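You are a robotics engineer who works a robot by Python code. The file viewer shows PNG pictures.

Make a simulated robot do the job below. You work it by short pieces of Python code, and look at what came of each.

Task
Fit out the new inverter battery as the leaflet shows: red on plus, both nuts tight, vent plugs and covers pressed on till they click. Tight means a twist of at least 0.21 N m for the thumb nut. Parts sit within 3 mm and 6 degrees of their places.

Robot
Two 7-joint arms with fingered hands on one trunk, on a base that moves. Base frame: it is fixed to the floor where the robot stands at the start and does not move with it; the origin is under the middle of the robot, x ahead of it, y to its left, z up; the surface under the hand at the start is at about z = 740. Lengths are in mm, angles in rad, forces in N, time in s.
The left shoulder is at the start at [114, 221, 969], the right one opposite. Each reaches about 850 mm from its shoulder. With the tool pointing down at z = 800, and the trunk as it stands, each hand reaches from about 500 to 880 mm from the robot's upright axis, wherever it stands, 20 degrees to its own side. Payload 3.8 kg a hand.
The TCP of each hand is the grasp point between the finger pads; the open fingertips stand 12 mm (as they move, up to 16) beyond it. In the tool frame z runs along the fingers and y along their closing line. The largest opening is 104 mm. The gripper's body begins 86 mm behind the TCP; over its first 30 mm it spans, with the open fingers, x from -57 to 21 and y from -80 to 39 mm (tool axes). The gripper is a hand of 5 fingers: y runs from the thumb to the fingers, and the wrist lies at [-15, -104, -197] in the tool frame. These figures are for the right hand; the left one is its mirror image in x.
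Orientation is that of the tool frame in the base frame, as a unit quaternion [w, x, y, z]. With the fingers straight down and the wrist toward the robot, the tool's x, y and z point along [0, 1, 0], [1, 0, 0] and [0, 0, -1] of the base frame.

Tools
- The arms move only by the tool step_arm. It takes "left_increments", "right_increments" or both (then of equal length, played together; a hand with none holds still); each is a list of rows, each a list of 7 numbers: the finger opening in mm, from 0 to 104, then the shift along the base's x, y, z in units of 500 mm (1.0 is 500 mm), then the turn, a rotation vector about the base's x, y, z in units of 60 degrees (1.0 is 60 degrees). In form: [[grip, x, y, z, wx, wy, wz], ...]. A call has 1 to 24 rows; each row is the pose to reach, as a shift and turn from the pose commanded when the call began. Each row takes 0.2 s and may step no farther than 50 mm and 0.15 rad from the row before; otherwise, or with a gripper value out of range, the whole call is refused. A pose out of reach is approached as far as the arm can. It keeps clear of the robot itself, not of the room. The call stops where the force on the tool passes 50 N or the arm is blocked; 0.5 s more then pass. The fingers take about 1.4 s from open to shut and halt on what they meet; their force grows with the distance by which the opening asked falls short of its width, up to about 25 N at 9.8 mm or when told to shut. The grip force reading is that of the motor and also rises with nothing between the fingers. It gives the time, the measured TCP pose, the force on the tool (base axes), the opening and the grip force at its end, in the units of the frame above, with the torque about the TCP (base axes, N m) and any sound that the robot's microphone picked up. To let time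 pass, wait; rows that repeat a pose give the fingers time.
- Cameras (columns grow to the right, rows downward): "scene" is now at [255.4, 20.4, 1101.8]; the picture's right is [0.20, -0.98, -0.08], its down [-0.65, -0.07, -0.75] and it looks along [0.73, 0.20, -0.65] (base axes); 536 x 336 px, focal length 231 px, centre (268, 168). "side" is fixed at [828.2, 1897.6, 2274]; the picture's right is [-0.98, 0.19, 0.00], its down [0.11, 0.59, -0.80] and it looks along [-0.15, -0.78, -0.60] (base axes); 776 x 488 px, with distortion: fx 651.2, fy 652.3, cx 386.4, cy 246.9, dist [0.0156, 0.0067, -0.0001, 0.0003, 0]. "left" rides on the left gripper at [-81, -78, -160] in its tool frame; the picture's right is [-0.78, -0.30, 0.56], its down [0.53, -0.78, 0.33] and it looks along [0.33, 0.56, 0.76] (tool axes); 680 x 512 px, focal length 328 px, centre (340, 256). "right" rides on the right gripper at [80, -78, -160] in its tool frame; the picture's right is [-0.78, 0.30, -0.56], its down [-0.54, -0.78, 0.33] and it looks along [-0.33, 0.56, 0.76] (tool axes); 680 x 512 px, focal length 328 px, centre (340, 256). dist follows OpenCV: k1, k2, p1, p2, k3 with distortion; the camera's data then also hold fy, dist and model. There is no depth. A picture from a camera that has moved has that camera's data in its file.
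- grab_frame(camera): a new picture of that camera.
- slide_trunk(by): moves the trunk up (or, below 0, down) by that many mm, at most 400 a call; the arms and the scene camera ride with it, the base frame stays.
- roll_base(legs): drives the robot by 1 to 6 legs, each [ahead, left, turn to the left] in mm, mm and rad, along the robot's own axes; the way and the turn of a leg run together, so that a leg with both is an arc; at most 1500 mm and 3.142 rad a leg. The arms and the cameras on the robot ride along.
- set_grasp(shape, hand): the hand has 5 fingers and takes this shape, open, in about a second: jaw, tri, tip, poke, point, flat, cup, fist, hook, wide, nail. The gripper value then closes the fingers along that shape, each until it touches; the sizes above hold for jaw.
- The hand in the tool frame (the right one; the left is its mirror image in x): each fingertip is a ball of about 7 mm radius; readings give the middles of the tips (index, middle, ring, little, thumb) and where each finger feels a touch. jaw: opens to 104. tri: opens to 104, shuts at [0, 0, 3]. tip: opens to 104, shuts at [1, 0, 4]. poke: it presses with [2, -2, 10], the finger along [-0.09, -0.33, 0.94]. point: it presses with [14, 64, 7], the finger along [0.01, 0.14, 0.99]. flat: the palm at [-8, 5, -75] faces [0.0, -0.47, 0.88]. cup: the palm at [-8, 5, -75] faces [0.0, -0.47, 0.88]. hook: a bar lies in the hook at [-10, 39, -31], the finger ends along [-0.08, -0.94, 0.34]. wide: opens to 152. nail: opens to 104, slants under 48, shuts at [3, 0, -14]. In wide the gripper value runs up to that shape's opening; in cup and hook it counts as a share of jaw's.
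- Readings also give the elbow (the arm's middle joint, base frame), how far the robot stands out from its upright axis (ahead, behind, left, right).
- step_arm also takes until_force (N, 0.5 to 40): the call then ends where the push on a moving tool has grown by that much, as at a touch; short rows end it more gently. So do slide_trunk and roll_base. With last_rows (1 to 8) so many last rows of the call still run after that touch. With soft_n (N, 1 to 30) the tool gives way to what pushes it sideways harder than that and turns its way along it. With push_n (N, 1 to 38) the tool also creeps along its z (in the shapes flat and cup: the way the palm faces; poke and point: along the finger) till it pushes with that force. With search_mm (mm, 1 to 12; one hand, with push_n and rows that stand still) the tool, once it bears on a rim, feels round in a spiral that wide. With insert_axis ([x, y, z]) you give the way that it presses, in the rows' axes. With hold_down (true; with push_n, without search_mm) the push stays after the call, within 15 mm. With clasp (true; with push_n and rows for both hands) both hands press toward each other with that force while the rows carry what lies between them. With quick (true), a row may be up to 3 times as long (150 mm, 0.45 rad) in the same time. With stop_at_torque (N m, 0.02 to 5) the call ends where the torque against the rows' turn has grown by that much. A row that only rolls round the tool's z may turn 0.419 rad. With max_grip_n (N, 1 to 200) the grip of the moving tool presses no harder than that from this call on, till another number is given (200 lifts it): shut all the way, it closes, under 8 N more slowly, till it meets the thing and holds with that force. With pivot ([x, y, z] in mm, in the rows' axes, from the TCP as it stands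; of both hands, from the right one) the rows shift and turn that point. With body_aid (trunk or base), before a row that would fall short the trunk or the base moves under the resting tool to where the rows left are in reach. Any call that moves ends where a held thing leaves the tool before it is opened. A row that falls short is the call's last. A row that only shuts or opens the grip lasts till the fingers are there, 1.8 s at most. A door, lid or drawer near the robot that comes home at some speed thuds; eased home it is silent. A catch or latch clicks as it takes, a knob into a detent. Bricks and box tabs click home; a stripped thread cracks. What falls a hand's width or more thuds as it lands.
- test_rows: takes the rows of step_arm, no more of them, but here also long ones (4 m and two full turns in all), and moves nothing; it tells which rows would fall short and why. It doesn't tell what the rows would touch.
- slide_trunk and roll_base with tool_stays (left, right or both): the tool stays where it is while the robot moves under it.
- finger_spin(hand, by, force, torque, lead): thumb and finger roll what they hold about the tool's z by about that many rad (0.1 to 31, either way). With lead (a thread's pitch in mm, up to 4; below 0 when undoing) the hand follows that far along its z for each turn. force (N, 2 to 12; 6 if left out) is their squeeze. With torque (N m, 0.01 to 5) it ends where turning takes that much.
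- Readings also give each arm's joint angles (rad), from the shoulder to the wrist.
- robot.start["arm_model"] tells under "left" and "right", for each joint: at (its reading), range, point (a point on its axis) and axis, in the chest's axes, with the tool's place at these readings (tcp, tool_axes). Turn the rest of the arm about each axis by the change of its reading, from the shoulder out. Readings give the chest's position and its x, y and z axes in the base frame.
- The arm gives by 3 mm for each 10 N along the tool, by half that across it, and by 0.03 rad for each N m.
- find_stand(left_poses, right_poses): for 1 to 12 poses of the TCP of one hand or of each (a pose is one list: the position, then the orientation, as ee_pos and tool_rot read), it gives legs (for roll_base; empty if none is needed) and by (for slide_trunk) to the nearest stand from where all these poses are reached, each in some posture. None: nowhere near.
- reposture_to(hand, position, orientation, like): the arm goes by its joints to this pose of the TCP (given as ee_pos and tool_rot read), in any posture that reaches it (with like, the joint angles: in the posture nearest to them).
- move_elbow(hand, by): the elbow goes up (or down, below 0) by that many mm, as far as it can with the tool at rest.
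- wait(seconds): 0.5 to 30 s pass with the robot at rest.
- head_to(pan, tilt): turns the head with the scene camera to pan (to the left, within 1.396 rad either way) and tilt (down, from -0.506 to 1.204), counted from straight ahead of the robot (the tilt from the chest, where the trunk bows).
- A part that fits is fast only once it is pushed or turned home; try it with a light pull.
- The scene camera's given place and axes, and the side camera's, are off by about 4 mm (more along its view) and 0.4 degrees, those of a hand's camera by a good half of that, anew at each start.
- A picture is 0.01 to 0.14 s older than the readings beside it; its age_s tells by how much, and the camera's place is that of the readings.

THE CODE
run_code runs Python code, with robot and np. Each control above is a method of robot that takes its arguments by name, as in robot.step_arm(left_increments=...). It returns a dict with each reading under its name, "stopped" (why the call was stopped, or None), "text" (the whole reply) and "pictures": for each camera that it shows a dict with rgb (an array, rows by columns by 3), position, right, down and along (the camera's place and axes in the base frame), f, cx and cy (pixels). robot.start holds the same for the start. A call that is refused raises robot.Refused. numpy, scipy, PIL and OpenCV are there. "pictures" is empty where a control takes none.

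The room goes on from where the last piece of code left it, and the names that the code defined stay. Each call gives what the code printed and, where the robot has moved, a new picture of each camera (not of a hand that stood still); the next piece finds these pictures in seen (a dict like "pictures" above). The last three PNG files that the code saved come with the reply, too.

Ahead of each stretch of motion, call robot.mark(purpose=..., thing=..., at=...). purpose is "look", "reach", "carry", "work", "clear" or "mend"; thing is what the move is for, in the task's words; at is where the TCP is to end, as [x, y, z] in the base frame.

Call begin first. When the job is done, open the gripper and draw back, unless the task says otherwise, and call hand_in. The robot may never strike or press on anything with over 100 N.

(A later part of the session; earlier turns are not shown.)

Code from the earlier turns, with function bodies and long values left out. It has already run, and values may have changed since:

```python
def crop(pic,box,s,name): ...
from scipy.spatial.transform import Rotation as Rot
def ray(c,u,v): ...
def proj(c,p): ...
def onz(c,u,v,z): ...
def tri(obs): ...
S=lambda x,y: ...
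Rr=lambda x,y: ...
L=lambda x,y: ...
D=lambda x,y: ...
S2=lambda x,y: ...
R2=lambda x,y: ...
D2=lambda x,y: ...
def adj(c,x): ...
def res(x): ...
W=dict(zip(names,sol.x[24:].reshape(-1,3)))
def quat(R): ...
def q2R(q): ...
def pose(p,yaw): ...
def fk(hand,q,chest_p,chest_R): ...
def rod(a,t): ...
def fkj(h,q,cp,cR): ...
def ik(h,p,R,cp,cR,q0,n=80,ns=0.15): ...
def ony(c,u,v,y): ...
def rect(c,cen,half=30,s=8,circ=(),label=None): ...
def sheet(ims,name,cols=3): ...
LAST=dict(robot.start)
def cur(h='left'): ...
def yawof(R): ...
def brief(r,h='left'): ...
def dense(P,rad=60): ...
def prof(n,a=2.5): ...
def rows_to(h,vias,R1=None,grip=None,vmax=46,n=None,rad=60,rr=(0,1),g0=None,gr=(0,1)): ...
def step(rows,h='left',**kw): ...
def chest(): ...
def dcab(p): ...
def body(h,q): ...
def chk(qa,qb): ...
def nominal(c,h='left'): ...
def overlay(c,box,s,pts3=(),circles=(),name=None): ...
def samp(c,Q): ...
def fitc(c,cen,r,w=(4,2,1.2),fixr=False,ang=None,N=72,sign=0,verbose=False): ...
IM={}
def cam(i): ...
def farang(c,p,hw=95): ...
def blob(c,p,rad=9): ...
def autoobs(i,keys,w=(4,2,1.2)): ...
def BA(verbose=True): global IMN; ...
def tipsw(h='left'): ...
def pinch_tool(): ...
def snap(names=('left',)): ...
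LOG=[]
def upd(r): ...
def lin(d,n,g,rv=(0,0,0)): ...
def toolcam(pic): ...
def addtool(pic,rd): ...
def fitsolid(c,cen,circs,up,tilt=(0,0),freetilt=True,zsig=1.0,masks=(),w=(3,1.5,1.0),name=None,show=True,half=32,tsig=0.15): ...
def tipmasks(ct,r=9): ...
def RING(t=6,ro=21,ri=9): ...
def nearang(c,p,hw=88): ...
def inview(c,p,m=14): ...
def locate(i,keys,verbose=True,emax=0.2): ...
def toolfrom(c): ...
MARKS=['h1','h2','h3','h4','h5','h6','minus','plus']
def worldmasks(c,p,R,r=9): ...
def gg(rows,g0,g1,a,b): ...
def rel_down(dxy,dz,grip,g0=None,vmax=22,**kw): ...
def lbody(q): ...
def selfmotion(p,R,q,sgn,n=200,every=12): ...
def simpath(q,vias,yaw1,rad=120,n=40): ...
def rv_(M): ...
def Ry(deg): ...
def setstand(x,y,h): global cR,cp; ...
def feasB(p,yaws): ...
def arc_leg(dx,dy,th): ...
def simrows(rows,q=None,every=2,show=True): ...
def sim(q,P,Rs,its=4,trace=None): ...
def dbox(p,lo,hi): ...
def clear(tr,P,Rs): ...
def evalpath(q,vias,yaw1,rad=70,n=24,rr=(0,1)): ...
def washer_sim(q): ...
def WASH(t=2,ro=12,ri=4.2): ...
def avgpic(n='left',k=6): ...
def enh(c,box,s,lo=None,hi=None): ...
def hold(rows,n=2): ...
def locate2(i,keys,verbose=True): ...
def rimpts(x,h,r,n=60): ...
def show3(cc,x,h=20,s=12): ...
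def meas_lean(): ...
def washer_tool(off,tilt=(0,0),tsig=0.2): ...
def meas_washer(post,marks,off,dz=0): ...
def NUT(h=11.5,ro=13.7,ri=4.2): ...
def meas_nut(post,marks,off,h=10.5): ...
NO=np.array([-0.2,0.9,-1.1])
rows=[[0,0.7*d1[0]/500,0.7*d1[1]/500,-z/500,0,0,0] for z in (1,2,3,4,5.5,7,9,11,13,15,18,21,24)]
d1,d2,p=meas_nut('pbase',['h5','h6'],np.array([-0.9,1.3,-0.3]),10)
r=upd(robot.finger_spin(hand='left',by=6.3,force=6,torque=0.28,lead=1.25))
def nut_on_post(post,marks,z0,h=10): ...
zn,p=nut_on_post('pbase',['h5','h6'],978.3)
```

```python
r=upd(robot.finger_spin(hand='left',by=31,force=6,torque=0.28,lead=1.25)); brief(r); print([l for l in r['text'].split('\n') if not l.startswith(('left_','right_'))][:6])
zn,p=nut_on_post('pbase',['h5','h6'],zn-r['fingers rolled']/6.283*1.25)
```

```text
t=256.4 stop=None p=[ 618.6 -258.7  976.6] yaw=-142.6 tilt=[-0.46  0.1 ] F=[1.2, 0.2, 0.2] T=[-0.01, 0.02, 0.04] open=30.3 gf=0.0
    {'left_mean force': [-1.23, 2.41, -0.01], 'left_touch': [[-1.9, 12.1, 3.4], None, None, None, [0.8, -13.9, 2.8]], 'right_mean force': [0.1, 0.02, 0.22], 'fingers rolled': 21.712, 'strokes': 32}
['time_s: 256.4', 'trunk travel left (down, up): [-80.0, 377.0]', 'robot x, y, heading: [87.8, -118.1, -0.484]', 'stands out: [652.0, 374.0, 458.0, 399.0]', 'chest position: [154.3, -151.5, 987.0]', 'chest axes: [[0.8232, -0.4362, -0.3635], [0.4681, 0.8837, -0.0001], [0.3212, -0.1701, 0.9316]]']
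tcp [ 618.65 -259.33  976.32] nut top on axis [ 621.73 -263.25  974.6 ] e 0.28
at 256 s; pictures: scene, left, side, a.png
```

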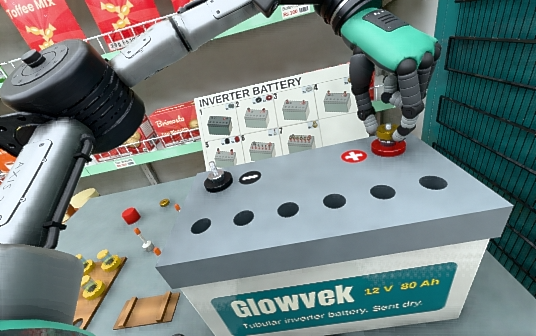

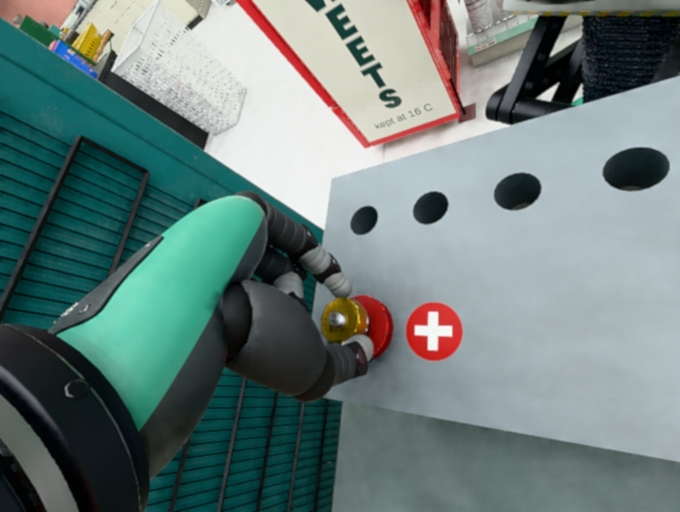

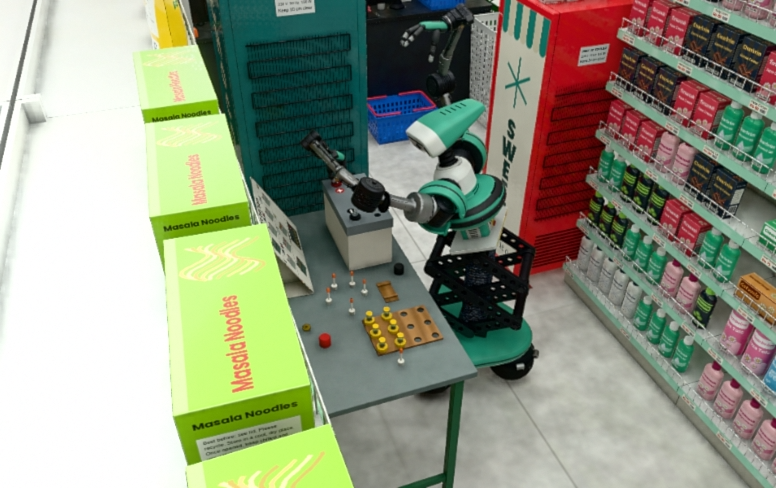

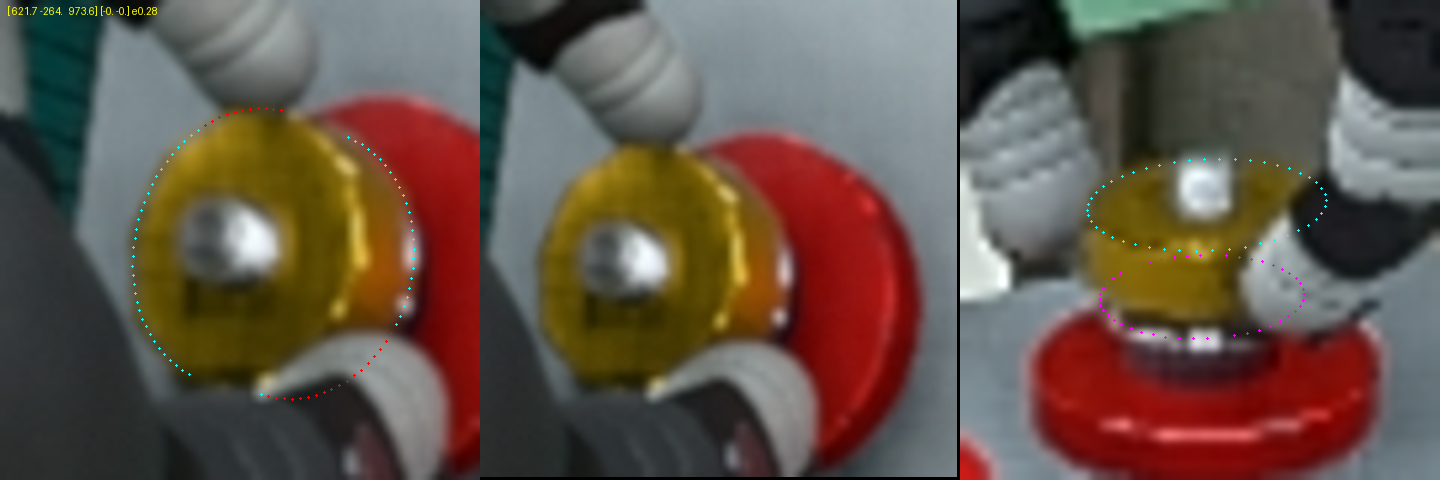

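```python
print('\n'.join(l for l in r['text'].split('\n') if not l.startswith('right_')))
cb=avgpic('scene',4); ca=avgpic('left',3)
sheet([enh(cb,(368,112,412,160),16,0,200),enh(ca,(315,285,400,360),9,0,180)],'a.png')
```

```text
time_s: 256.4
left_ee_pos: [618.6, -258.7, 976.6]
left_tool_rot: [0.004, 0.897, -0.443, 0.001]
left_contact_force: [1.2, 0.2, 0.2]
left_mean force: [-1.23, 2.41, -0.01]
left_wrist_torque: [-0.01, 0.02, 0.04]
left_opening: 30.3
left_grip_force: 0.0
left_shape: tip
left_fingertips: [[-1.3, 19.0, 4.1], [8.5, -2.5, -58.7], [25.3, -4.5, -65.0], [37.1, -4.9, -70.2], [-0.3, -20.5, 2.5]]
left_touch: [[-1.9, 12.1, 3.4], -, -, -, [0.8, -13.9, 2.8]]
left_joint angles: [-0.618, 2.456, 1.288, 1.356, 2.618, -1.588, -1.286]
left_elbow: [551.7, 73.1, 1101.6]
trunk travel left (down, up): [-80.0, 377.0]
robot x, y, heading: [87.8, -118.1, -0.484]
stands out: [652.0, 374.0, 458.0, 399.0]
chest position: [154.3, -151.5, 987.0]
chest axes: [[0.8232, -0.4362, -0.3635], [0.4681, 0.8837, -0.0001], [0.3212, -0.1701, 0.9316]]
head pan, tilt: [0.661, 0.251]
fingers rolled: 21.712
strokes: 32
at 256 s; pictures: a.png
```

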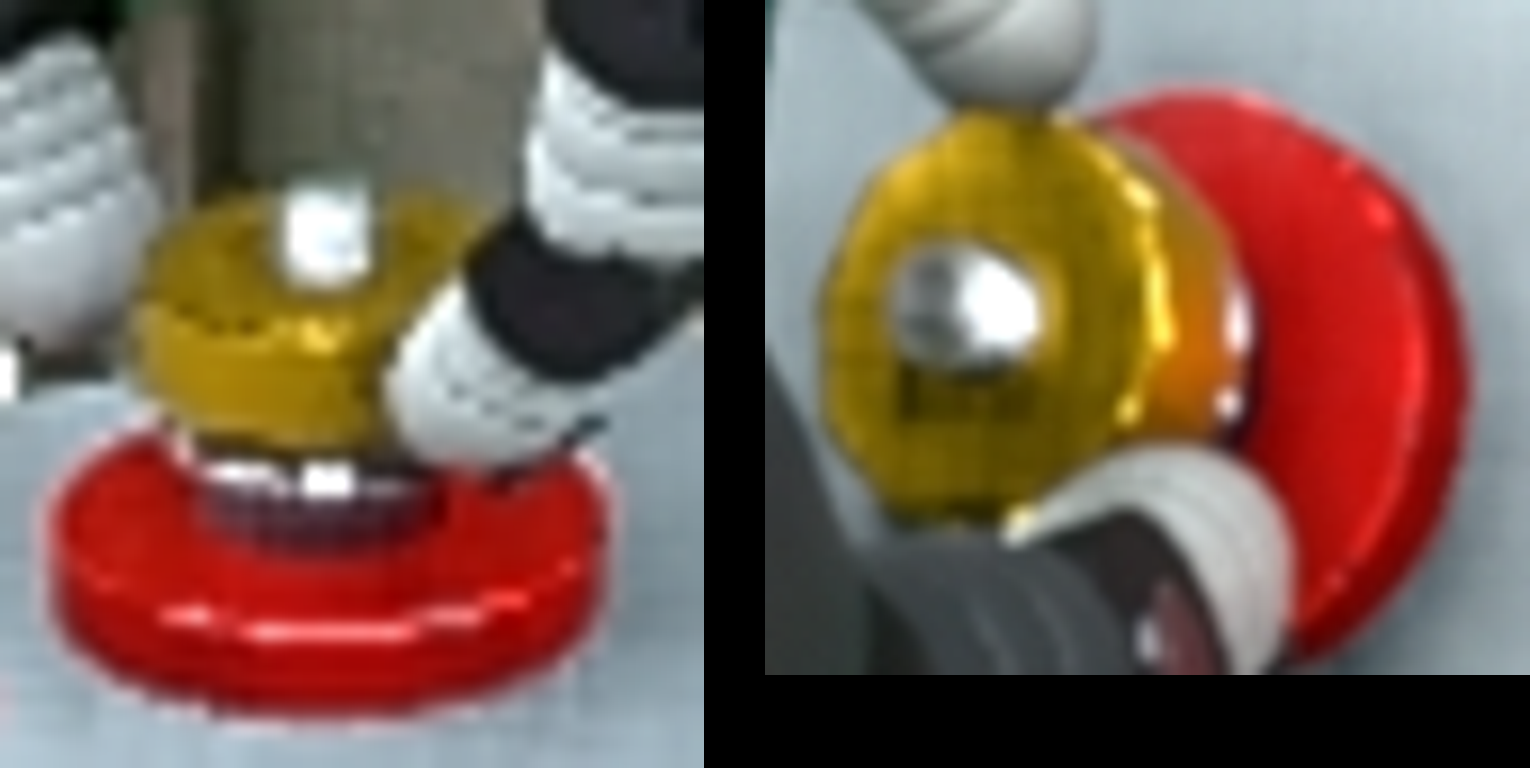

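```python
PC=np.array([-0.7,0.6,0])
def turn_rows(deg,grip,shift=(0,0,0),stepmax=0.14,ease=True):
    n=int(np.ceil(abs(np.radians(deg))/stepmax))+(2 if ease else 0); f=prof(n,2) if ease else np.arange(1,n+1)/n
    return [[float(grip)]+list(np.array(shift)*a/500)+[0,0,deg*a/60] for a in f]
Rg=Ry(-15); tg=W['pbase']-Rg@PC; tg[2]=973.3
pv=np.array([618.65,-259.2,976.4]); sh=tg-pv; yaw0=yawof(cur()[1])
r=step(lin([0,0,0],1,44))
rows=turn_rows(-15-yaw0,44,sh)
for k,row in enumerate(rows): row[1:4]=list(sh*min(1,(k+1)/4)/500)
print(len(rows),simrows(rows,every=4),robot.test_rows(left_increments=rows)['text'][:200].split('\n')[0])
r=step(hold(rows,2))
zn,p=nut_on_post('pbase',['h5','h6'],974.5); print(tg-p)
```

```text
t=257.6 stop=None p=[ 618.4 -258.9  976.6] yaw=-142.6 tilt=[-0.46  0.1 ] F=[-0.1, 0.1, 0.5] T=[0.01, -0.01, 0.0] open=43.3 gf=0.0
    {'left_mean force': [0.22, -0.12, 0.17], 'right_mean force': [0.0, -0.11, 0.19], "left joints allow a turn about the tool's z of": [0.175, -2.793]}
0 [ 618. -260.  977.] cam [ 625. -147. 1136.] [-0.61  2.44  1.28  1.37  2.61 -1.56 -1.25] elb [ 549.   76. 1101.] wr [ 708. -203. 1173.]
4 [ 620. -263.  974.] cam [ 570. -161. 1133.] [-0.46  2.3   1.17  1.62  2.49 -1.22 -0.76] elb [ 530.  123. 1110.] wr [ 669. -168. 1171.]
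8 [ 620. -263.  974.] cam [ 524. -201. 1133.] [-0.22  2.26  0.98  1.85  2.23 -0.98 -0.1 ] elb [ 501.  151. 1134.] wr [ 613. -157. 1171.]
12 [ 620. -263.  974.] cam [ 506. -260. 1133.] [ 0.01  2.4   0.78  1.98  1.99 -0.92  0.65] elb [ 463.  139. 1181.] wr [ 559. -175. 1171.]
16 [ 620. -263.  974.] cam [ 520. -317. 1133.] [ 0.01  2.55  0.84  1.98  1.84 -1.16  1.29] elb [ 453.  102. 1204.] wr [ 524. -218. 1171.]
17 [ 620. -263.  974.] cam [ 523. -322. 1133.] [-0.02  2.55  0.86  1.97  1.82 -1.2   1.34] elb [ 458.  100. 1202.] wr [ 522. -222. 1171.]
18 (array([-0.02,  2.55,  0.86,  1.97,  1.82, -1.2 ,  1.34]), np.float64(0.03865427217707021)) every row is in reach
t=261.9 stop=None p=[ 619.9 -263.   974.5] yaw=-15.0 tilt=[ 0.12 -0.34] F=[-0.6, 0.1, 0.5] T=[0.0, 0.0, 0.01] open=43.3 gf=0.2
    {'left_mean force': [-0.04, 0.01, -0.26], 'right_mean force': [0.19, 0.14, -0.55], "left joints allow a turn about the tool's z of": [2.443, -0.524]}
tcp [ 620.23 -262.62  973.85] nut top on axis [ 622.45 -263.48  974.74] e 0.32
[ 1.72  0.14 -0.55]
at 262 s; pictures: scene, left, side, a.png
```

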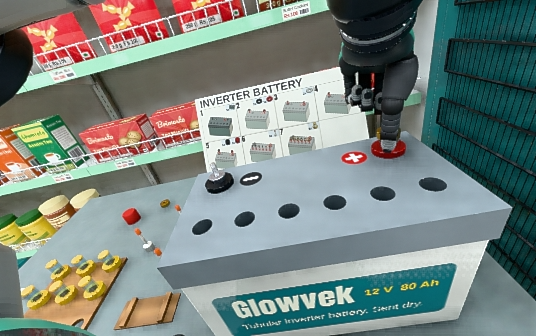

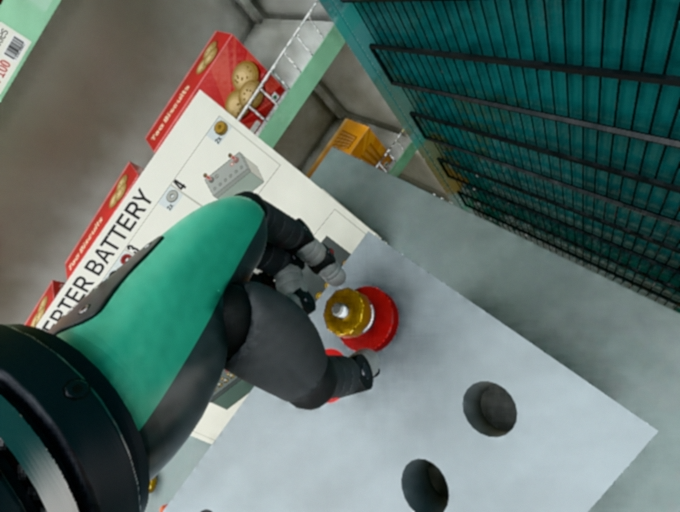

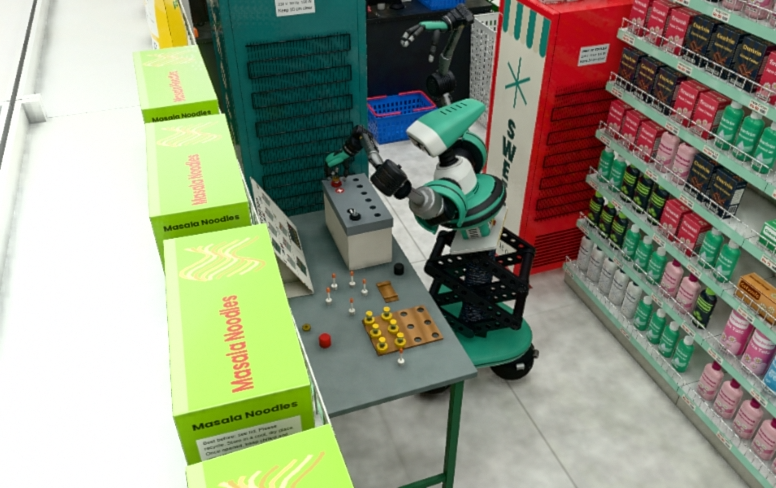

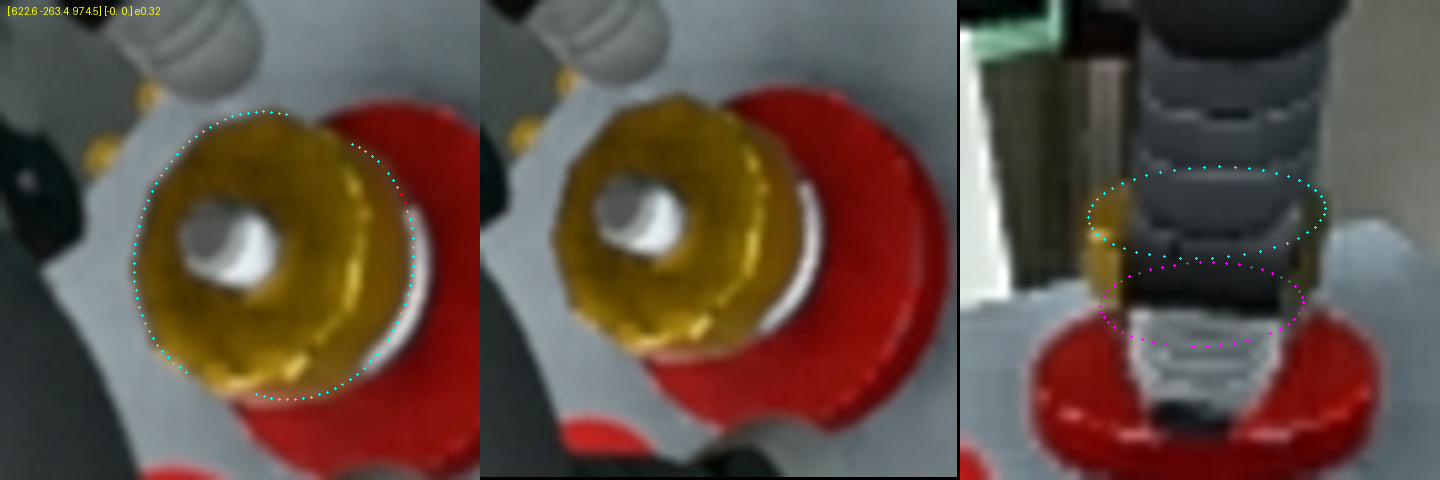

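```python
print(LAST.keys())
print(cur())
```

```text
dict_keys(['stopped', 'text', 'time_s', 'left_ee_pos', 'left_tool_rot', 'left_contact_force', 'left_wrist_torque', 'left_opening', 'left_grip_force', 'left_shape', 'left_fingertips', 'left_joint angles', 'left_elbow', 'right_ee_pos', 'right_tool_rot', 'right_contact_force', 'right_wrist_torque', 'right_opening', 'right_grip_force', 'right_shape', 'right_fingertips', 'right_joint angles', 'right_elbow', 'trunk travel left (down, up)', 'robot x, y, heading', 'stands out', 'chest position', 'chest axes', 'head pan, tilt', 'pictures', 'arm_model', "left joints allow a turn about the tool's z of", 'stopped in row 5 (left hand)', 'left_mean force', 'right_mean force', 'left_touch', 'stopped in row 8 (left hand)', 'stopped in row 7 (left hand)', 'stopped in row 3 (left hand)', 'stopped in row 4 (left hand)', 'stopped in row 9 (left hand)', 'heard', 'stopped in row 6 (left hand)', 'stopped in row 12 (left hand)', 'fingers rolled', 'strokes'])
(array([ 619.9, -263. ,  974.5]), array([[ 0.26,  0.97,  0.01],
       [ 0.97, -0.26,  0.  ],
       [ 0.  ,  0.01, -1.  ]]))
at 262 s; pictures: none, as the robot has not moved
```

```python
i,j=snap(('left','scene'))
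from PIL import Image
Image.fromarray(IM[i][1]['rgb']).save('a.png'); Image.fromarray(IM[j][1]['rgb']).resize((1072,672),Image.LANCZOS).save('b.png')
print(LOG[-1]['text'])
print(W['pbase'], PC)
```

```text
time_s: 261.9
left_ee_pos: [619.9, -263.0, 974.5]
left_tool_rot: [0.001, 0.793, 0.609, 0.003]
left_contact_force: [-0.6, 0.1, 0.5]
left_mean force: [-0.04, 0.01, -0.26]
left_wrist_torque: [0.0, 0.0, 0.01]
left_opening: 43.3
left_grip_force: 0.2
left_shape: tip
left_fingertips: [[0.4, 28.7, 4.1], [8.2, -2.8, -47.5], [24.7, -6.7, -55.1], [35.5, -8.1, -61.3], [-0.8, -29.9, 3.1]]
left_joint angles: [-0.162, 2.47, 1.023, 1.972, 1.705, -1.321, 1.372]
left_elbow: [485.1, 104.8, 1174.8]
right_ee_pos: [298.2, -326.8, 1426.6]
right_tool_rot: [0.093, 0.622, 0.713, 0.309]
right_contact_force: [0.1, -0.5, 0.2]
right_mean force: [0.19, 0.14, -0.55]
right_wrist_torque: [0.02, 0.02, -0.03]
right_opening: 103.5
right_grip_force: 0.0
right_shape: jaw
right_fingertips: [[6.6, 57.7, 2.9], [-11.4, 58.9, 4.6], [-27.3, 58.5, 0.8], [-43.2, 57.1, -19.2], [0.0, -59.6, 1.9]]
right_joint angles: [2.906, 0.419, -0.562, 1.183, -1.529, 1.864, -2.391]
right_elbow: [149.4, -521.7, 1214.9]
left joints allow a turn about the tool's z of: [2.443, -0.524]
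trunk travel left (down, up): [-80.0, 377.0]
robot x, y, heading: [87.8, -118.1, -0.484]
stands out: [593.0, 374.0, 457.0, 401.0]
chest position: [152.1, -151.8, 989.9]
chest axes: [[0.8241, -0.4366, -0.3608], [0.4682, 0.8836, 0.0], [0.3188, -0.1689, 0.9327]]
head pan, tilt: [0.661, 0.251]
[ 622.35 -263.31  943.29] [-0.7  0.6  0. ]
at 262 s; pictures: a.png, b.png
```

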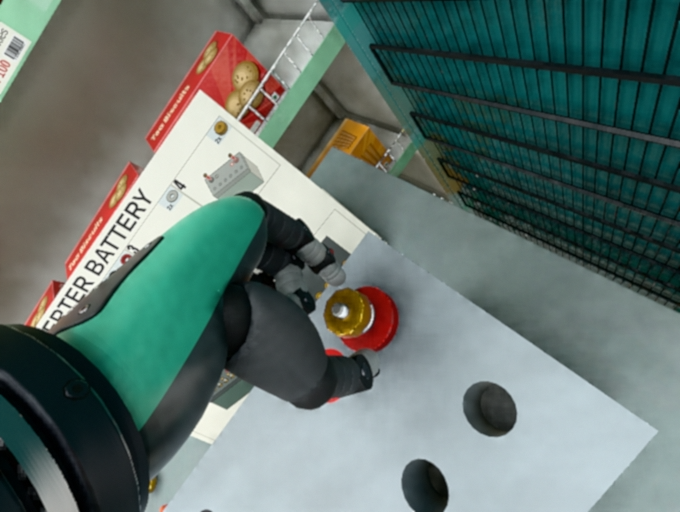

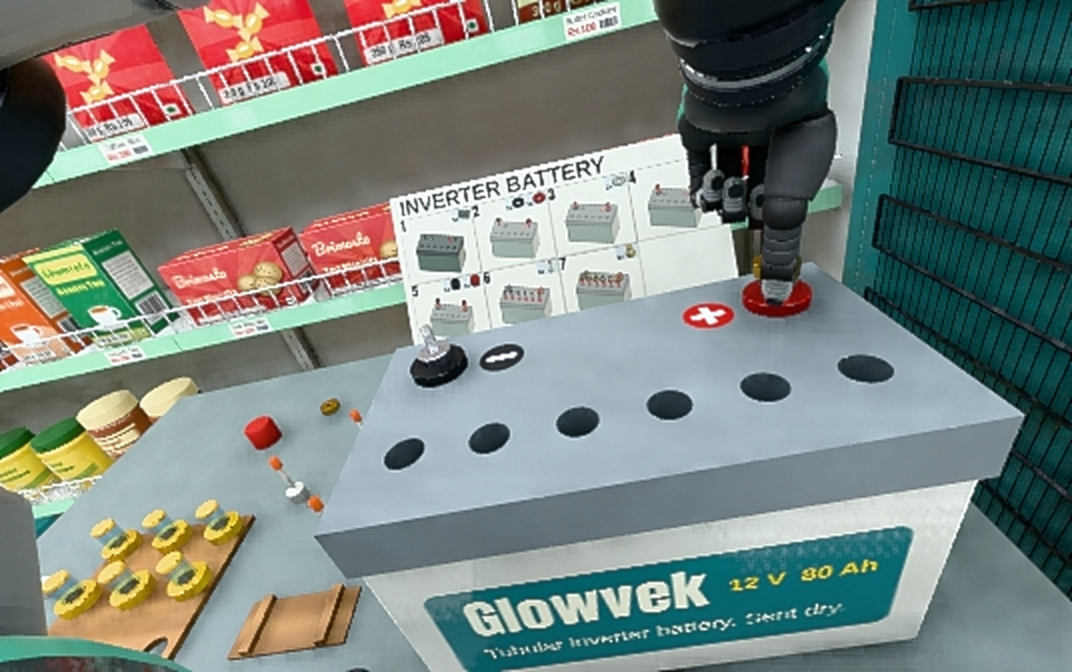

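```python
robot.mark(purpose='work',thing='thumb nut on the plus post',at=[621.9,-262.5,973.3])
rows=lin([1.7,0.1,-0.6],3,34); rows=gg(rows,44,33,0,3)
r=step(rows)
r=step([[0,0,0,0,0,0,0]]*3,max_grip_n=16)
print(r['left_fingertips'], r.get('left_touch'))
```

```text
t=263.5 stop=None p=[ 622.3 -264.2  972.6] yaw=-15.1 tilt=[ 0.12 -0.34] F=[-0.3, -0.2, 0.2] T=[0.01, 0.02, 0.0] open=32.8 gf=0.1
    {"left joints allow a turn about the tool's z of": [2.443, -0.524]}
t=265.2 stop=None p=[ 622.4 -264.   972.4] yaw=-15.0 tilt=[ 0.12 -0.34] F=[0.2, 1.1, 0.1] T=[0.0, 0.02, -0.01] open=22.1 gf=15.9
    {'left_mean force': [-0.25, 0.4, 0.02], 'left_touch': [[-1.5, 13.0, 3.6], None, None, None, [0.0, -14.7, 3.8]], 'right_mean force': [0.04, 0.05, 0.06], "left joints allow a turn about the tool's z of": [2.443, -0.524]}
[[-0.6, 16.6, 4.1], [10.1, -2.4, -56.5], [23.9, -6.7, -63.4], [35.1, -6.8, -68.1], [-0.7, -19.3, 3.2]] [[-1.5, 13.0, 3.6], None, None, None, [0.0, -14.7, 3.8]]
at 265 s; pictures: scene, left, side
```

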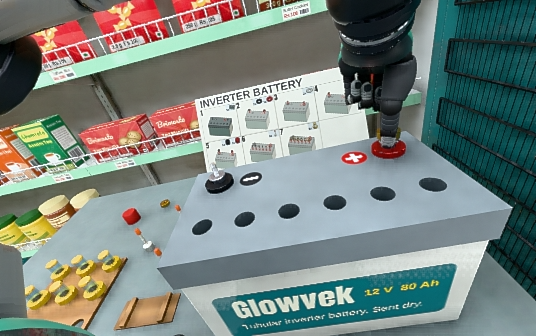

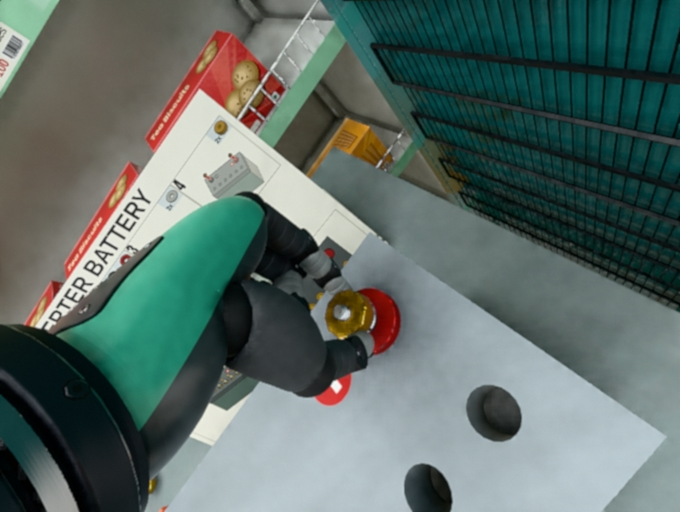

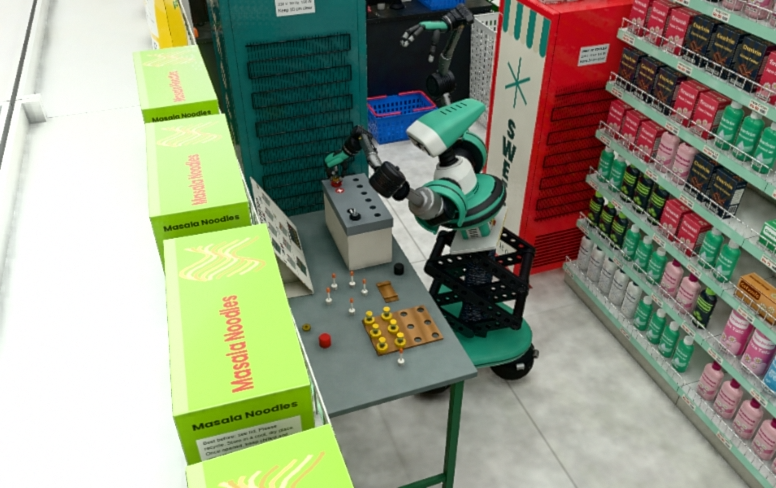

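```python
rows=turn_rows(-120,0,shift=(0,0,-0.3))
print(robot.test_rows(left_increments=rows)['text'][:600])
simrows(rows,4,True)
```

```text
every row is in reach
left fingertips at the last pose, as now bent (base frame): [[610.0, -274.0, 970.0], [631.0, -266.0, 1030.0], [645.0, -274.0, 1037.0], [653.0, -283.0, 1042.0], [636.0, -248.0, 970.0]]
Traceback (most recent call last):
  File "code96", line 3, in <module>
    simrows(rows,4,True)
    ~~~~~~~^^^^^^^^^^^^^
  File "code43", line 8, in simrows
    p,R=cur(); q=np.array(LAST['left_joint angles']) if q is None else q; t,Rt,_=lbody(q); tr=[]
                                                                                 ~~~~~^^^
  File "code33", line 5, in lbody
    t,R,Ps,_=fkj('left',q,cp,cR); return t,R,Ps
             ~~~^^^^^^^^^^^^^^^^
  File "code7", line 10, in fkj
    Ri=rod(m['a'][i],q[i]-m['at'][i]); t=t+R@(m['p'][i]-Ri@m['p'][i]);R=R@Ri
                     ~^^^
TypeError: 'int' object is not subscriptable
at 265 s; pictures: scene, side
```

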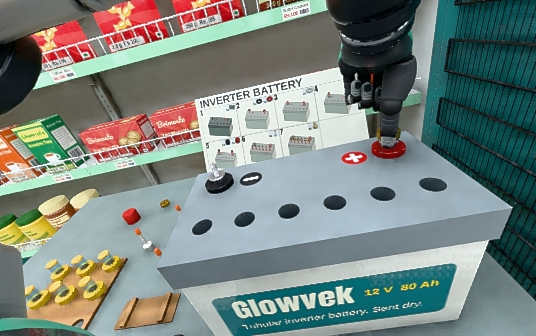

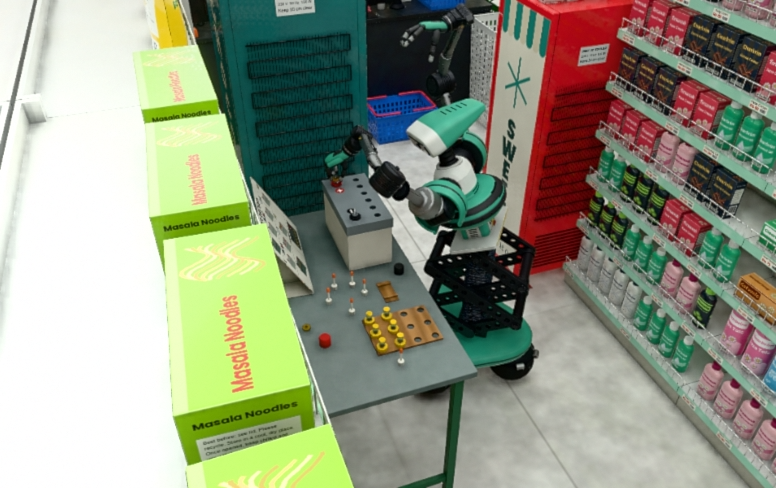

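```python
cp,cR=chest()
simrows(rows,every=4,show=True)
```

```text
0 [ 622. -263.  974.] cam [ 522. -317. 1133.] [-0.2   2.44  1.05  1.98  1.68 -1.32  1.33] elb [ 492.  110. 1170.] wr [ 526. -217. 1170.]
4 [ 622. -263.  973.] cam [ 508. -260. 1132.] [-0.29  2.26  1.13  1.98  1.77 -1.13  0.72] elb [ 506.  147. 1131.] wr [ 561. -175. 1170.]
8 [ 622. -263.  973.] cam [ 527. -201. 1132.] [-0.46  2.19  1.25  1.85  2.06 -1.09 -0.02] elb [ 523.  152. 1100.] wr [ 616. -156. 1170.]
12 [ 622. -263.  973.] cam [ 573. -160. 1132.] [-0.64  2.27  1.39  1.62  2.35 -1.29 -0.69] elb [ 544.  122. 1084.] wr [ 672. -169. 1170.]
16 [ 622. -263.  973.] cam [ 620. -149. 1132.] [-0.74  2.4   1.46  1.4   2.47 -1.55 -1.12] elb [ 558.   81. 1078.] wr [ 707. -198. 1170.]
16 [ 622. -263.  973.] cam [ 620. -149. 1132.] [-0.74  2.4   1.46  1.4   2.47 -1.55 -1.12] elb [ 558.   81. 1078.] wr [ 707. -198. 1170.]
at 265 s; pictures: none, as the robot has not moved
```

```python
r=step(rows,stop_at_torque=0.3)
print(r['text'][:900])
```

```text
t=266.9 stop=stopped in row 5 (left hand): the torque grew by the amount asked; the commanded pose is now the measured one p=[ 624.6 -261.9  972.9] yaw=-39.9 tilt=[-0.01 -0.51] F=[0.0, 2.6, 0.2] T=[0.06, 0.02, 0.33] open=22.3 gf=16.3
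    {'left_touch': [[-1.6, 13.7, 4.5], None, None, None, [-4.7, -15.0, 3.2]], "left joints allow a turn about the tool's z of": [1.92, -0.873], 'stopped in row 5 (left hand)': 'the torque grew by the amount asked; the commanded pose is now the measured one'}
time_s: 266.9
left_ee_pos: [624.6, -261.9, 972.9]
left_tool_rot: [0.002, 0.906, 0.423, 0.004]
left_contact_force: [0.0, 2.6, 0.2]
left_wrist_torque: [0.06, 0.02, 0.33]
left_opening: 22.3
left_grip_force: 16.3
left_shape: tip
left_fingertips: [[0.2, 17.0, 4.0], [9.0, -2.2, -58.4], [24.5, -3.5, -65.9], [37.2, -6.6, -70.4], [-6.3, -18.6, 3.0]]
left_touch: [[-1.6, 13.7, 4.5], -, -, -, [-4.7, -15.0, 3.2]]
left_joint angles: [-0.244, 2.297, 1.089, 1.991, 1.728, -1.161, 0.887]
left_elbow: [503.0, 140.6, 1139.1]
right_ee_pos: [298.5, -326.5, 1426.6]
right_tool_rot: [0.093, 0.622, 0.713, 0.309]
right_contact_force: [0.1, -0.3, -0.9]
right_wrist_torque: [0.02, 0.01, 0.0]
right_opening: 103.5
right_grip_force: 0.1
right_shape: jaw
right_fingertips: [[6.6, 57.7, 2.9], [-11.4, 58.9, 4.6], [-27.3, 58.5, 0.8], [-43.2, 57.1, -19.2], [0.0, -59.6, 1.9]]
right_joint angles: [2.904, 0.421, -0.562, 1.185, -1
at 267 s; pictures: scene, left, side
```

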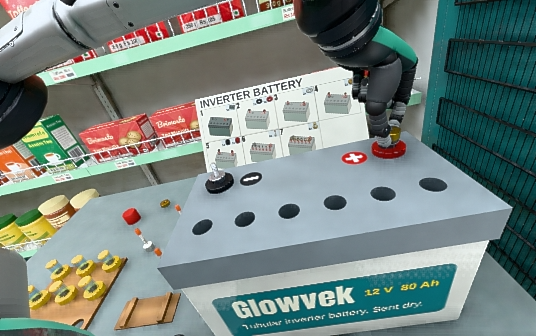

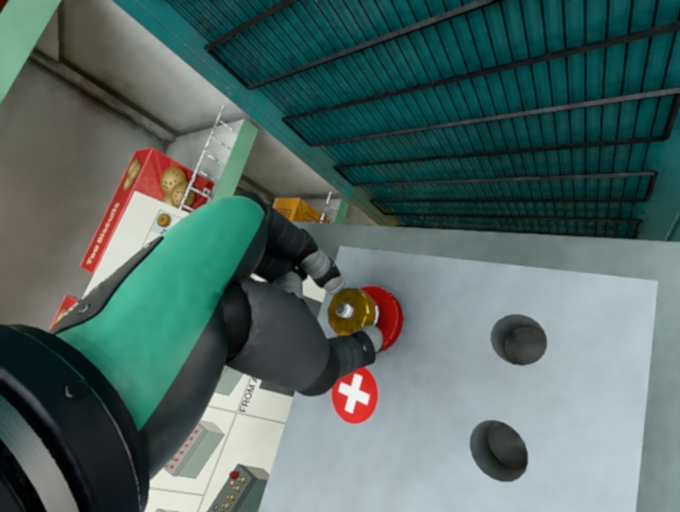

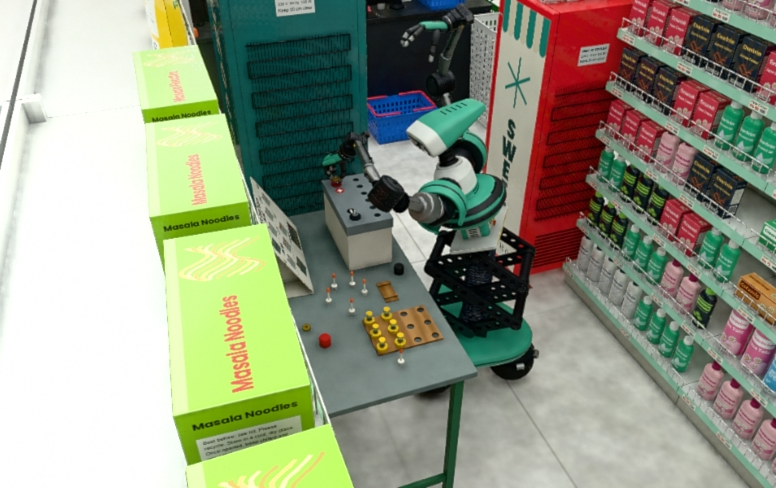

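```python
i,j=snap(('left','scene'))
cs=locate(j,MARKS); cl=locate(i,['h5','h6'])
pb=W['pbase']; u=proj(cs,pb+[0,0,24]).astype(int); ul=proj(cl,pb+[0,0,24]).astype(int)
cc=[(pb+[0,0,38],3),(pb+[0,0,18],12,(255,0,255)),(pb+[0,0,30],13.7,(0,255,255))]
sheet([overlay(cs,(u[0]-20,u[1]-20,u[0]+20,u[1]+20),14,[],[]),overlay(cs,(u[0]-20,u[1]-20,u[0]+20,u[1]+20),14,[],cc),overlay(cl,(ul[0]-40,ul[1]-40,ul[0]+40,ul[1]+40),7,[],[]),overlay(cl,(ul[0]-40,ul[1]-40,ul[0]+40,ul[1]+40),7,[],cc)],'a.png',2)
```

```text
scene56 ['h1', 'h2', 'h3', 'h4', 'h5', 'h6', 'minus', 'plus'] rms px 0.05 corr [ 0.19  0.28 -0.37] [-0.02  0.04 -0.01]
left56 ['h5', 'h6'] rms px 0.12 corr [ 0.58  0.38 -1.21] [-0.04 -0.   -0.06]
at 267 s; pictures: a.png
```

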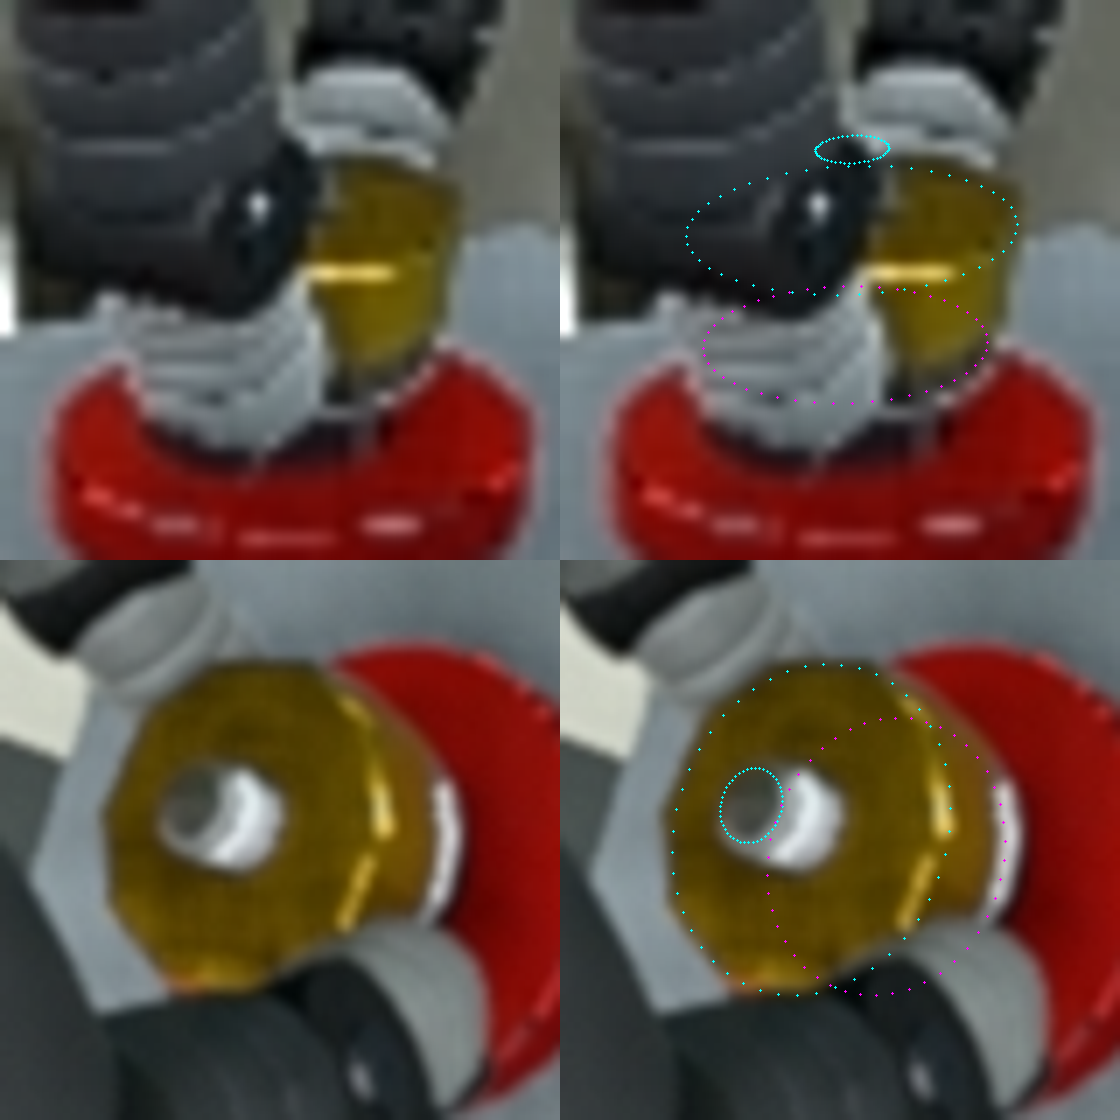

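```python
for k,r in enumerate(LOG[-28:]):
    if 'left_ee_pos' not in r: continue
    R=Rot.from_quat(np.roll(r['left_tool_rot'],-1)).as_matrix()
    print(r['time_s'],r['left_ee_pos'],round(yawof(R),1),r['left_opening'],r['left_contact_force'],r['left_wrist_torque'][2],r.get('fingers rolled'),r.get('strokes'),(r['stopped'] or '')[:140])
```

```text
103.1 [525.2, 207.8, 735.8] -51.5 32.5 [-0.2, -0.2, 0.7] 0.02 None None 
104.7 [525.3, 207.9, 736.8] -51.5 16.8 [1.6, 2.0, 1.9] 0.0 None None 
105.6 [528.3, 210.6, 748.8] -51.6 14.1 [0.0, 1.0, -0.2] 0.0 None None 
107.6 [528.5, 210.8, 749.0] -51.5 14.1 [-0.2, -0.1, 0.7] -0.01 None None 
110.8 [585.6, -22.9, 984.7] -34.2 13.6 [-0.3, 0.1, 0.3] 0.02 None None 
111.9 [585.3, -22.6, 975.6] -34.4 13.6 [0.0, 0.2, 0.2] 0.04 None None 
114.1 [583.8, -24.3, 969.5] -34.2 13.6 [0.4, 0.3, 0.5] -0.01 None None 
116.3 [586.0, -24.1, 952.4] -34.2 14.0 [-0.4, 0.0, 2.0] 0.02 None None stopped in row 7 (left hand): the force on the tool changed by as much as was asked; the commanded pose now lies on the row's line, as far a
117.8 [585.5, -24.1, 952.0] -34.2 34.8 [-0.1, -1.0, 0.4] 0.03 None None 
119.7 [639.3, 70.1, 1015.5] -25.1 34.2 [0.3, -0.2, 0.2] 0.01 None None 
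120.6 [639.1, 69.9, 1015.5] -25.1 92.3 [-1.3, 0.2, 0.0] -0.03 None None 
122.4 [684.1, 99.2, 1016.5] -26.8 98.6 [0.1, -0.6, 0.1] 0.03 None None 
125.4 [903.1, 219.3, 776.4] -30.0 42.6 [0.1, -0.9, -0.5] 0.01 None None 
126.4 [906.3, 218.3, 754.2] -30.0 42.6 [0.9, -0.6, -0.5] 0.03 None None 
127.6 [906.0, 216.5, 751.8] -30.0 42.8 [-0.6, -0.3, 0.7] 0.0 None None stopped in row 3 (left hand): the force on the tool changed by as much as was asked; the commanded pose now lies on the row's line, as far a
128.6 [906.1, 216.4, 751.9] -30.0 27.4 [-0.7, 0.3, 0.8] -0.01 None None 
129.7 [903.3, 218.6, 777.7] -30.0 24.9 [0.9, -0.1, -0.6] 0.02 None None 
134.2 [621.3, -264.0, 1002.3] -44.7 26.1 [-0.1, 0.9, -1.0] 0.05 None None 
135.3 [621.7, -261.1, 993.5] -44.8 23.8 [-0.4, -0.4, 0.4] 0.02 None None 
138.2 [622.2, -262.1, 980.0] -44.8 22.8 [0.8, -3.4, 0.2] -0.04 None None stopped in row 12 (left hand): the force on the tool changed by as much as was asked; the commanded pose now lies on the row's line, as far 
139.6 [622.5, -262.5, 979.5] -44.8 23.4 [-0.5, -1.4, 2.3] 0.01 None None 
162.1 [623.9, -263.2, 977.4] -44.8 32.9 [-0.2, 0.2, -0.2] 0.02 6.266 11 
256.4 [618.6, -258.7, 976.6] -142.6 30.3 [1.2, 0.2, 0.2] 0.04 21.712 32 
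257.6 [618.4, -258.9, 976.6] -142.6 43.3 [-0.1, 0.1, 0.5] 0.0 None None 
261.9 [619.9, -263.0, 974.5] -15.0 43.3 [-0.6, 0.1, 0.5] 0.01 None None 
263.5 [622.3, -264.2, 972.6] -15.1 32.8 [-0.3, -0.2, 0.2] 0.0 None None 
265.2 [622.4, -264.0, 972.4] -15.0 22.1 [0.2, 1.1, 0.1] -0.01 None None 
266.9 [624.6, -261.9, 972.9] -39.9 22.3 [0.0, 2.6, 0.2] 0.33 None None stopped in row 5 (left hand): the torque grew by the amount asked; the commanded pose is now the measured one
at 267 s; pictures: none, as the robot has not moved
```

```python
q=np.array(LAST['left_joint angles']); cp,cR=chest()
nA=W['nutA']; print(nA, W['nbase'])
for yw in (30,15,0,-15,-30):
    q1,s=evalpath(q,[[622,-263,1030],[620,20,1040],[760,270,930],[nA[0],nA[1],860],[nA[0],nA[1],751]],yw); print(yw,s)
    for y2 in (-20,-40,-60):
        q2,s=evalpath(q1,[[nA[0],nA[1],830],[700,200,1000],[600,0,1030],[584.6,-26.5,1005],[584.6,-26.5,974]],y2); print('    ',y2,s)
```

```text
[801.91 300.49 751.91] [584.58 -26.54 943.29]
30 err 0.0 elbowclr 75 camclr 190 jump 0.10 q [-0.    1.06  0.8   1.58  0.69 -1.38  0.61] elb [389. 272. 852.] len 811
     -20 err 0.0 elbowclr 75 camclr 190 jump 0.07 q [ 0.01  1.48  1.19  2.4   1.62 -1.79  0.86] elb [435. 280. 973.] len 579
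     -40 err 0.0 elbowclr 75 camclr 190 jump 0.08 q [ 0.16  1.4   1.05  2.33  1.73 -1.72  0.48] elb [433. 280. 948.] len 579
     -60 err 0.0 elbowclr 75 camclr 190 jump 0.09 q [ 0.15  1.38  1.03  2.24  1.89 -1.66  0.11] elb [432. 280. 943.] len 579
15 err 0.0 elbowclr 70 camclr 190 jump 0.10 q [ 0.    1.03  0.86  1.54  0.84 -1.31  0.28] elb [385. 271. 846.] len 811
     -20 err 0.0 elbowclr 70 camclr 190 jump 0.07 q [ 0.13  1.48  1.08  2.4   1.61 -1.8   0.86] elb [437. 279. 971.] len 579
     -40 err 0.0 elbowclr 70 camclr 190 jump 0.08 q [ 0.14  1.4   1.07  2.33  1.73 -1.71  0.48] elb [432. 281. 949.] len 579
     -60 err 0.0 elbowclr 70 camclr 190 jump 0.07 q [ 0.13  1.38  1.04  2.24  1.89 -1.66  0.1 ] elb [432. 280. 944.] len 579
0 err 0.0 elbowclr 73 camclr 190 jump 0.11 q [ 0.01  1.04  0.89  1.46  1.02 -1.28 -0.06] elb [387. 272. 849.] len 811
     -20 err 0.0 elbowclr 73 camclr 190 jump 0.07 q [ 0.1   1.48  1.1   2.4   1.61 -1.8   0.86] elb [437. 280. 972.] len 579
     -40 err 0.0 elbowclr 73 camclr 190 jump 0.07 q [ 0.11  1.4   1.09  2.33  1.73 -1.71  0.48] elb [432. 281. 950.] len 579
     -60 err 0.0 elbowclr 73 camclr 190 jump 0.07 q [ 0.12  1.38  1.06  2.24  1.89 -1.66  0.1 ] elb [431. 281. 944.] len 579
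-15 err 0.0 elbowclr 82 camclr 190 jump 0.11 q [ 0.01  1.09  0.89  1.34  1.24 -1.29 -0.39] elb [394. 275. 862.] len 811
     -20 err 0.0 elbowclr 82 camclr 190 jump 0.08 q [ 0.06  1.48  1.14  2.4   1.62 -1.8   0.86] elb [436. 280. 973.] len 579
     -40 err 0.0 elbowclr 82 camclr 190 jump 0.07 q [ 0.08  1.4   1.12  2.33  1.73 -1.7   0.47] elb [431. 282. 951.] len 579
     -60 err 0.0 elbowclr 82 camclr 190 jump 0.07 q [ 0.09  1.39  1.08  2.24  1.89 -1.65  0.1 ] elb [430. 281. 945.] len 579
-30 err 0.0 elbowclr 98 camclr 190 jump 0.12 q [ 0.    1.19  0.83  1.18  1.48 -1.31 -0.72] elb [407. 279. 886.] len 811
     -20 err 0.0 elbowclr 98 camclr 190 jump 0.09 q [ 0.01  1.48  1.19  2.4   1.62 -1.79  0.86] elb [435. 280. 973.] len 579
     -40 err 0.0 elbowclr 98 camclr 190 jump 0.08 q [ 0.04  1.41  1.16  2.33  1.74 -1.7   0.47] elb [429. 283. 952.] len 579
     -60 err 0.0 elbowclr 98 camclr 190 jump 0.07 q [ 0.06  1.39  1.11  2.24  1.9  -1.65  0.1 ] elb [429. 282. 947.] len 579
at 267 s; pictures: none, as the robot has not moved
```

```python
q1,s=evalpath(q,[[622,-263,1030],[620,20,1040],[760,270,930],[nA[0],nA[1],860],[nA[0],nA[1],751]],-38); print(s)
robot.mark(purpose='clear',thing='thumb nut on the plus post',at=[623,-262,1012])
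rows=[[42,0,0,0,0,0,0]]*3+rows_to('left',[cur()[0]+[-1,0,40]],None,grip=42,vmax=22)
r=step(rows)
assert r['stopped'] is None
robot.mark(purpose='reach',thing='second thumb nut',at=[nA[0],nA[1],751])
rows=rows_to('left',[[622,-230,1035],[620,20,1040],[770,275,920],[nA[0],nA[1],840],[nA[0],nA[1],778]],Ry(-38),grip=42,vmax=48,rad=80)
print(len(rows)); simrows(rows,every=3)
r=step(hold(rows,min(2,24-len(rows))))
```

```text
err 0.0 elbowclr 110 camclr 190 jump 0.13 q [-0.02  1.27  0.77  1.07  1.65 -1.32 -0.9 ] elb [417. 281. 905.] len 811
t=269.3 stop=None p=[ 624.3 -261.3 1013.3] yaw=-40.5 tilt=[ 0.18 -0.67] F=[0.8, 0.0, 0.2] T=[0.01, -0.02, 0.01] open=41.8 gf=0.1
    {"left joints allow a turn about the tool's z of": [1.92, -0.873]}
18
0 [ 621. -250. 1022.] cam [ 508. -262. 1181.] [-0.19  2.3   1.14  1.91  1.83 -1.25  0.8 ] elb [ 491.  146. 1151.] wr [ 550. -171. 1218.]
3 [ 619. -127. 1038.] cam [ 506. -140. 1197.] [-0.02  1.92  1.12  2.05  1.84 -1.46  0.61] elb [ 465.  233. 1086.] wr [ 547.  -49. 1235.]
6 [ 626.   12. 1034.] cam [ 514.   -1. 1193.] [ 0.11  1.53  1.16  2.05  1.78 -1.76  0.31] elb [439. 278. 987.] wr [ 554.   90. 1231.]
9 [683. 131. 989.] cam [ 571.  117. 1148.] [ 0.1   1.31  1.18  1.83  1.6  -1.85 -0.1 ] elb [422. 283. 926.] wr [ 611.  208. 1186.]
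12 [749. 242. 934.] cam [ 637.  227. 1094.] [ 0.07  1.31  1.13  1.41  1.5  -1.75 -0.52] elb [422. 283. 926.] wr [ 677.  319. 1131.]
15 [798. 299. 824.] cam [687. 284. 984.] [ 0.02  1.33  0.89  1.09  1.59 -1.48 -0.82] elb [425. 281. 925.] wr [ 726.  376. 1021.]
17 [800. 301. 779.] cam [689. 285. 939.] [ 0.01  1.28  0.82  1.09  1.6  -1.39 -0.86] elb [419. 281. 910.] wr [727. 377. 976.]
t=273.6 stop=None p=[802.  298.4 777.5] yaw=-38.0 tilt=[ 0.05 -0.1 ] F=[1.2, -0.6, 0.0] T=[0.0, 0.01, 0.0] open=41.8 gf=0.0
    {'left_mean force': [-0.18, 0.16, -0.1], 'right_mean force': [-0.1, 0.16, -0.21], "left joints allow a turn about the tool's z of": [0.175, -3.142]}
at 274 s; pictures: scene, left, side
```

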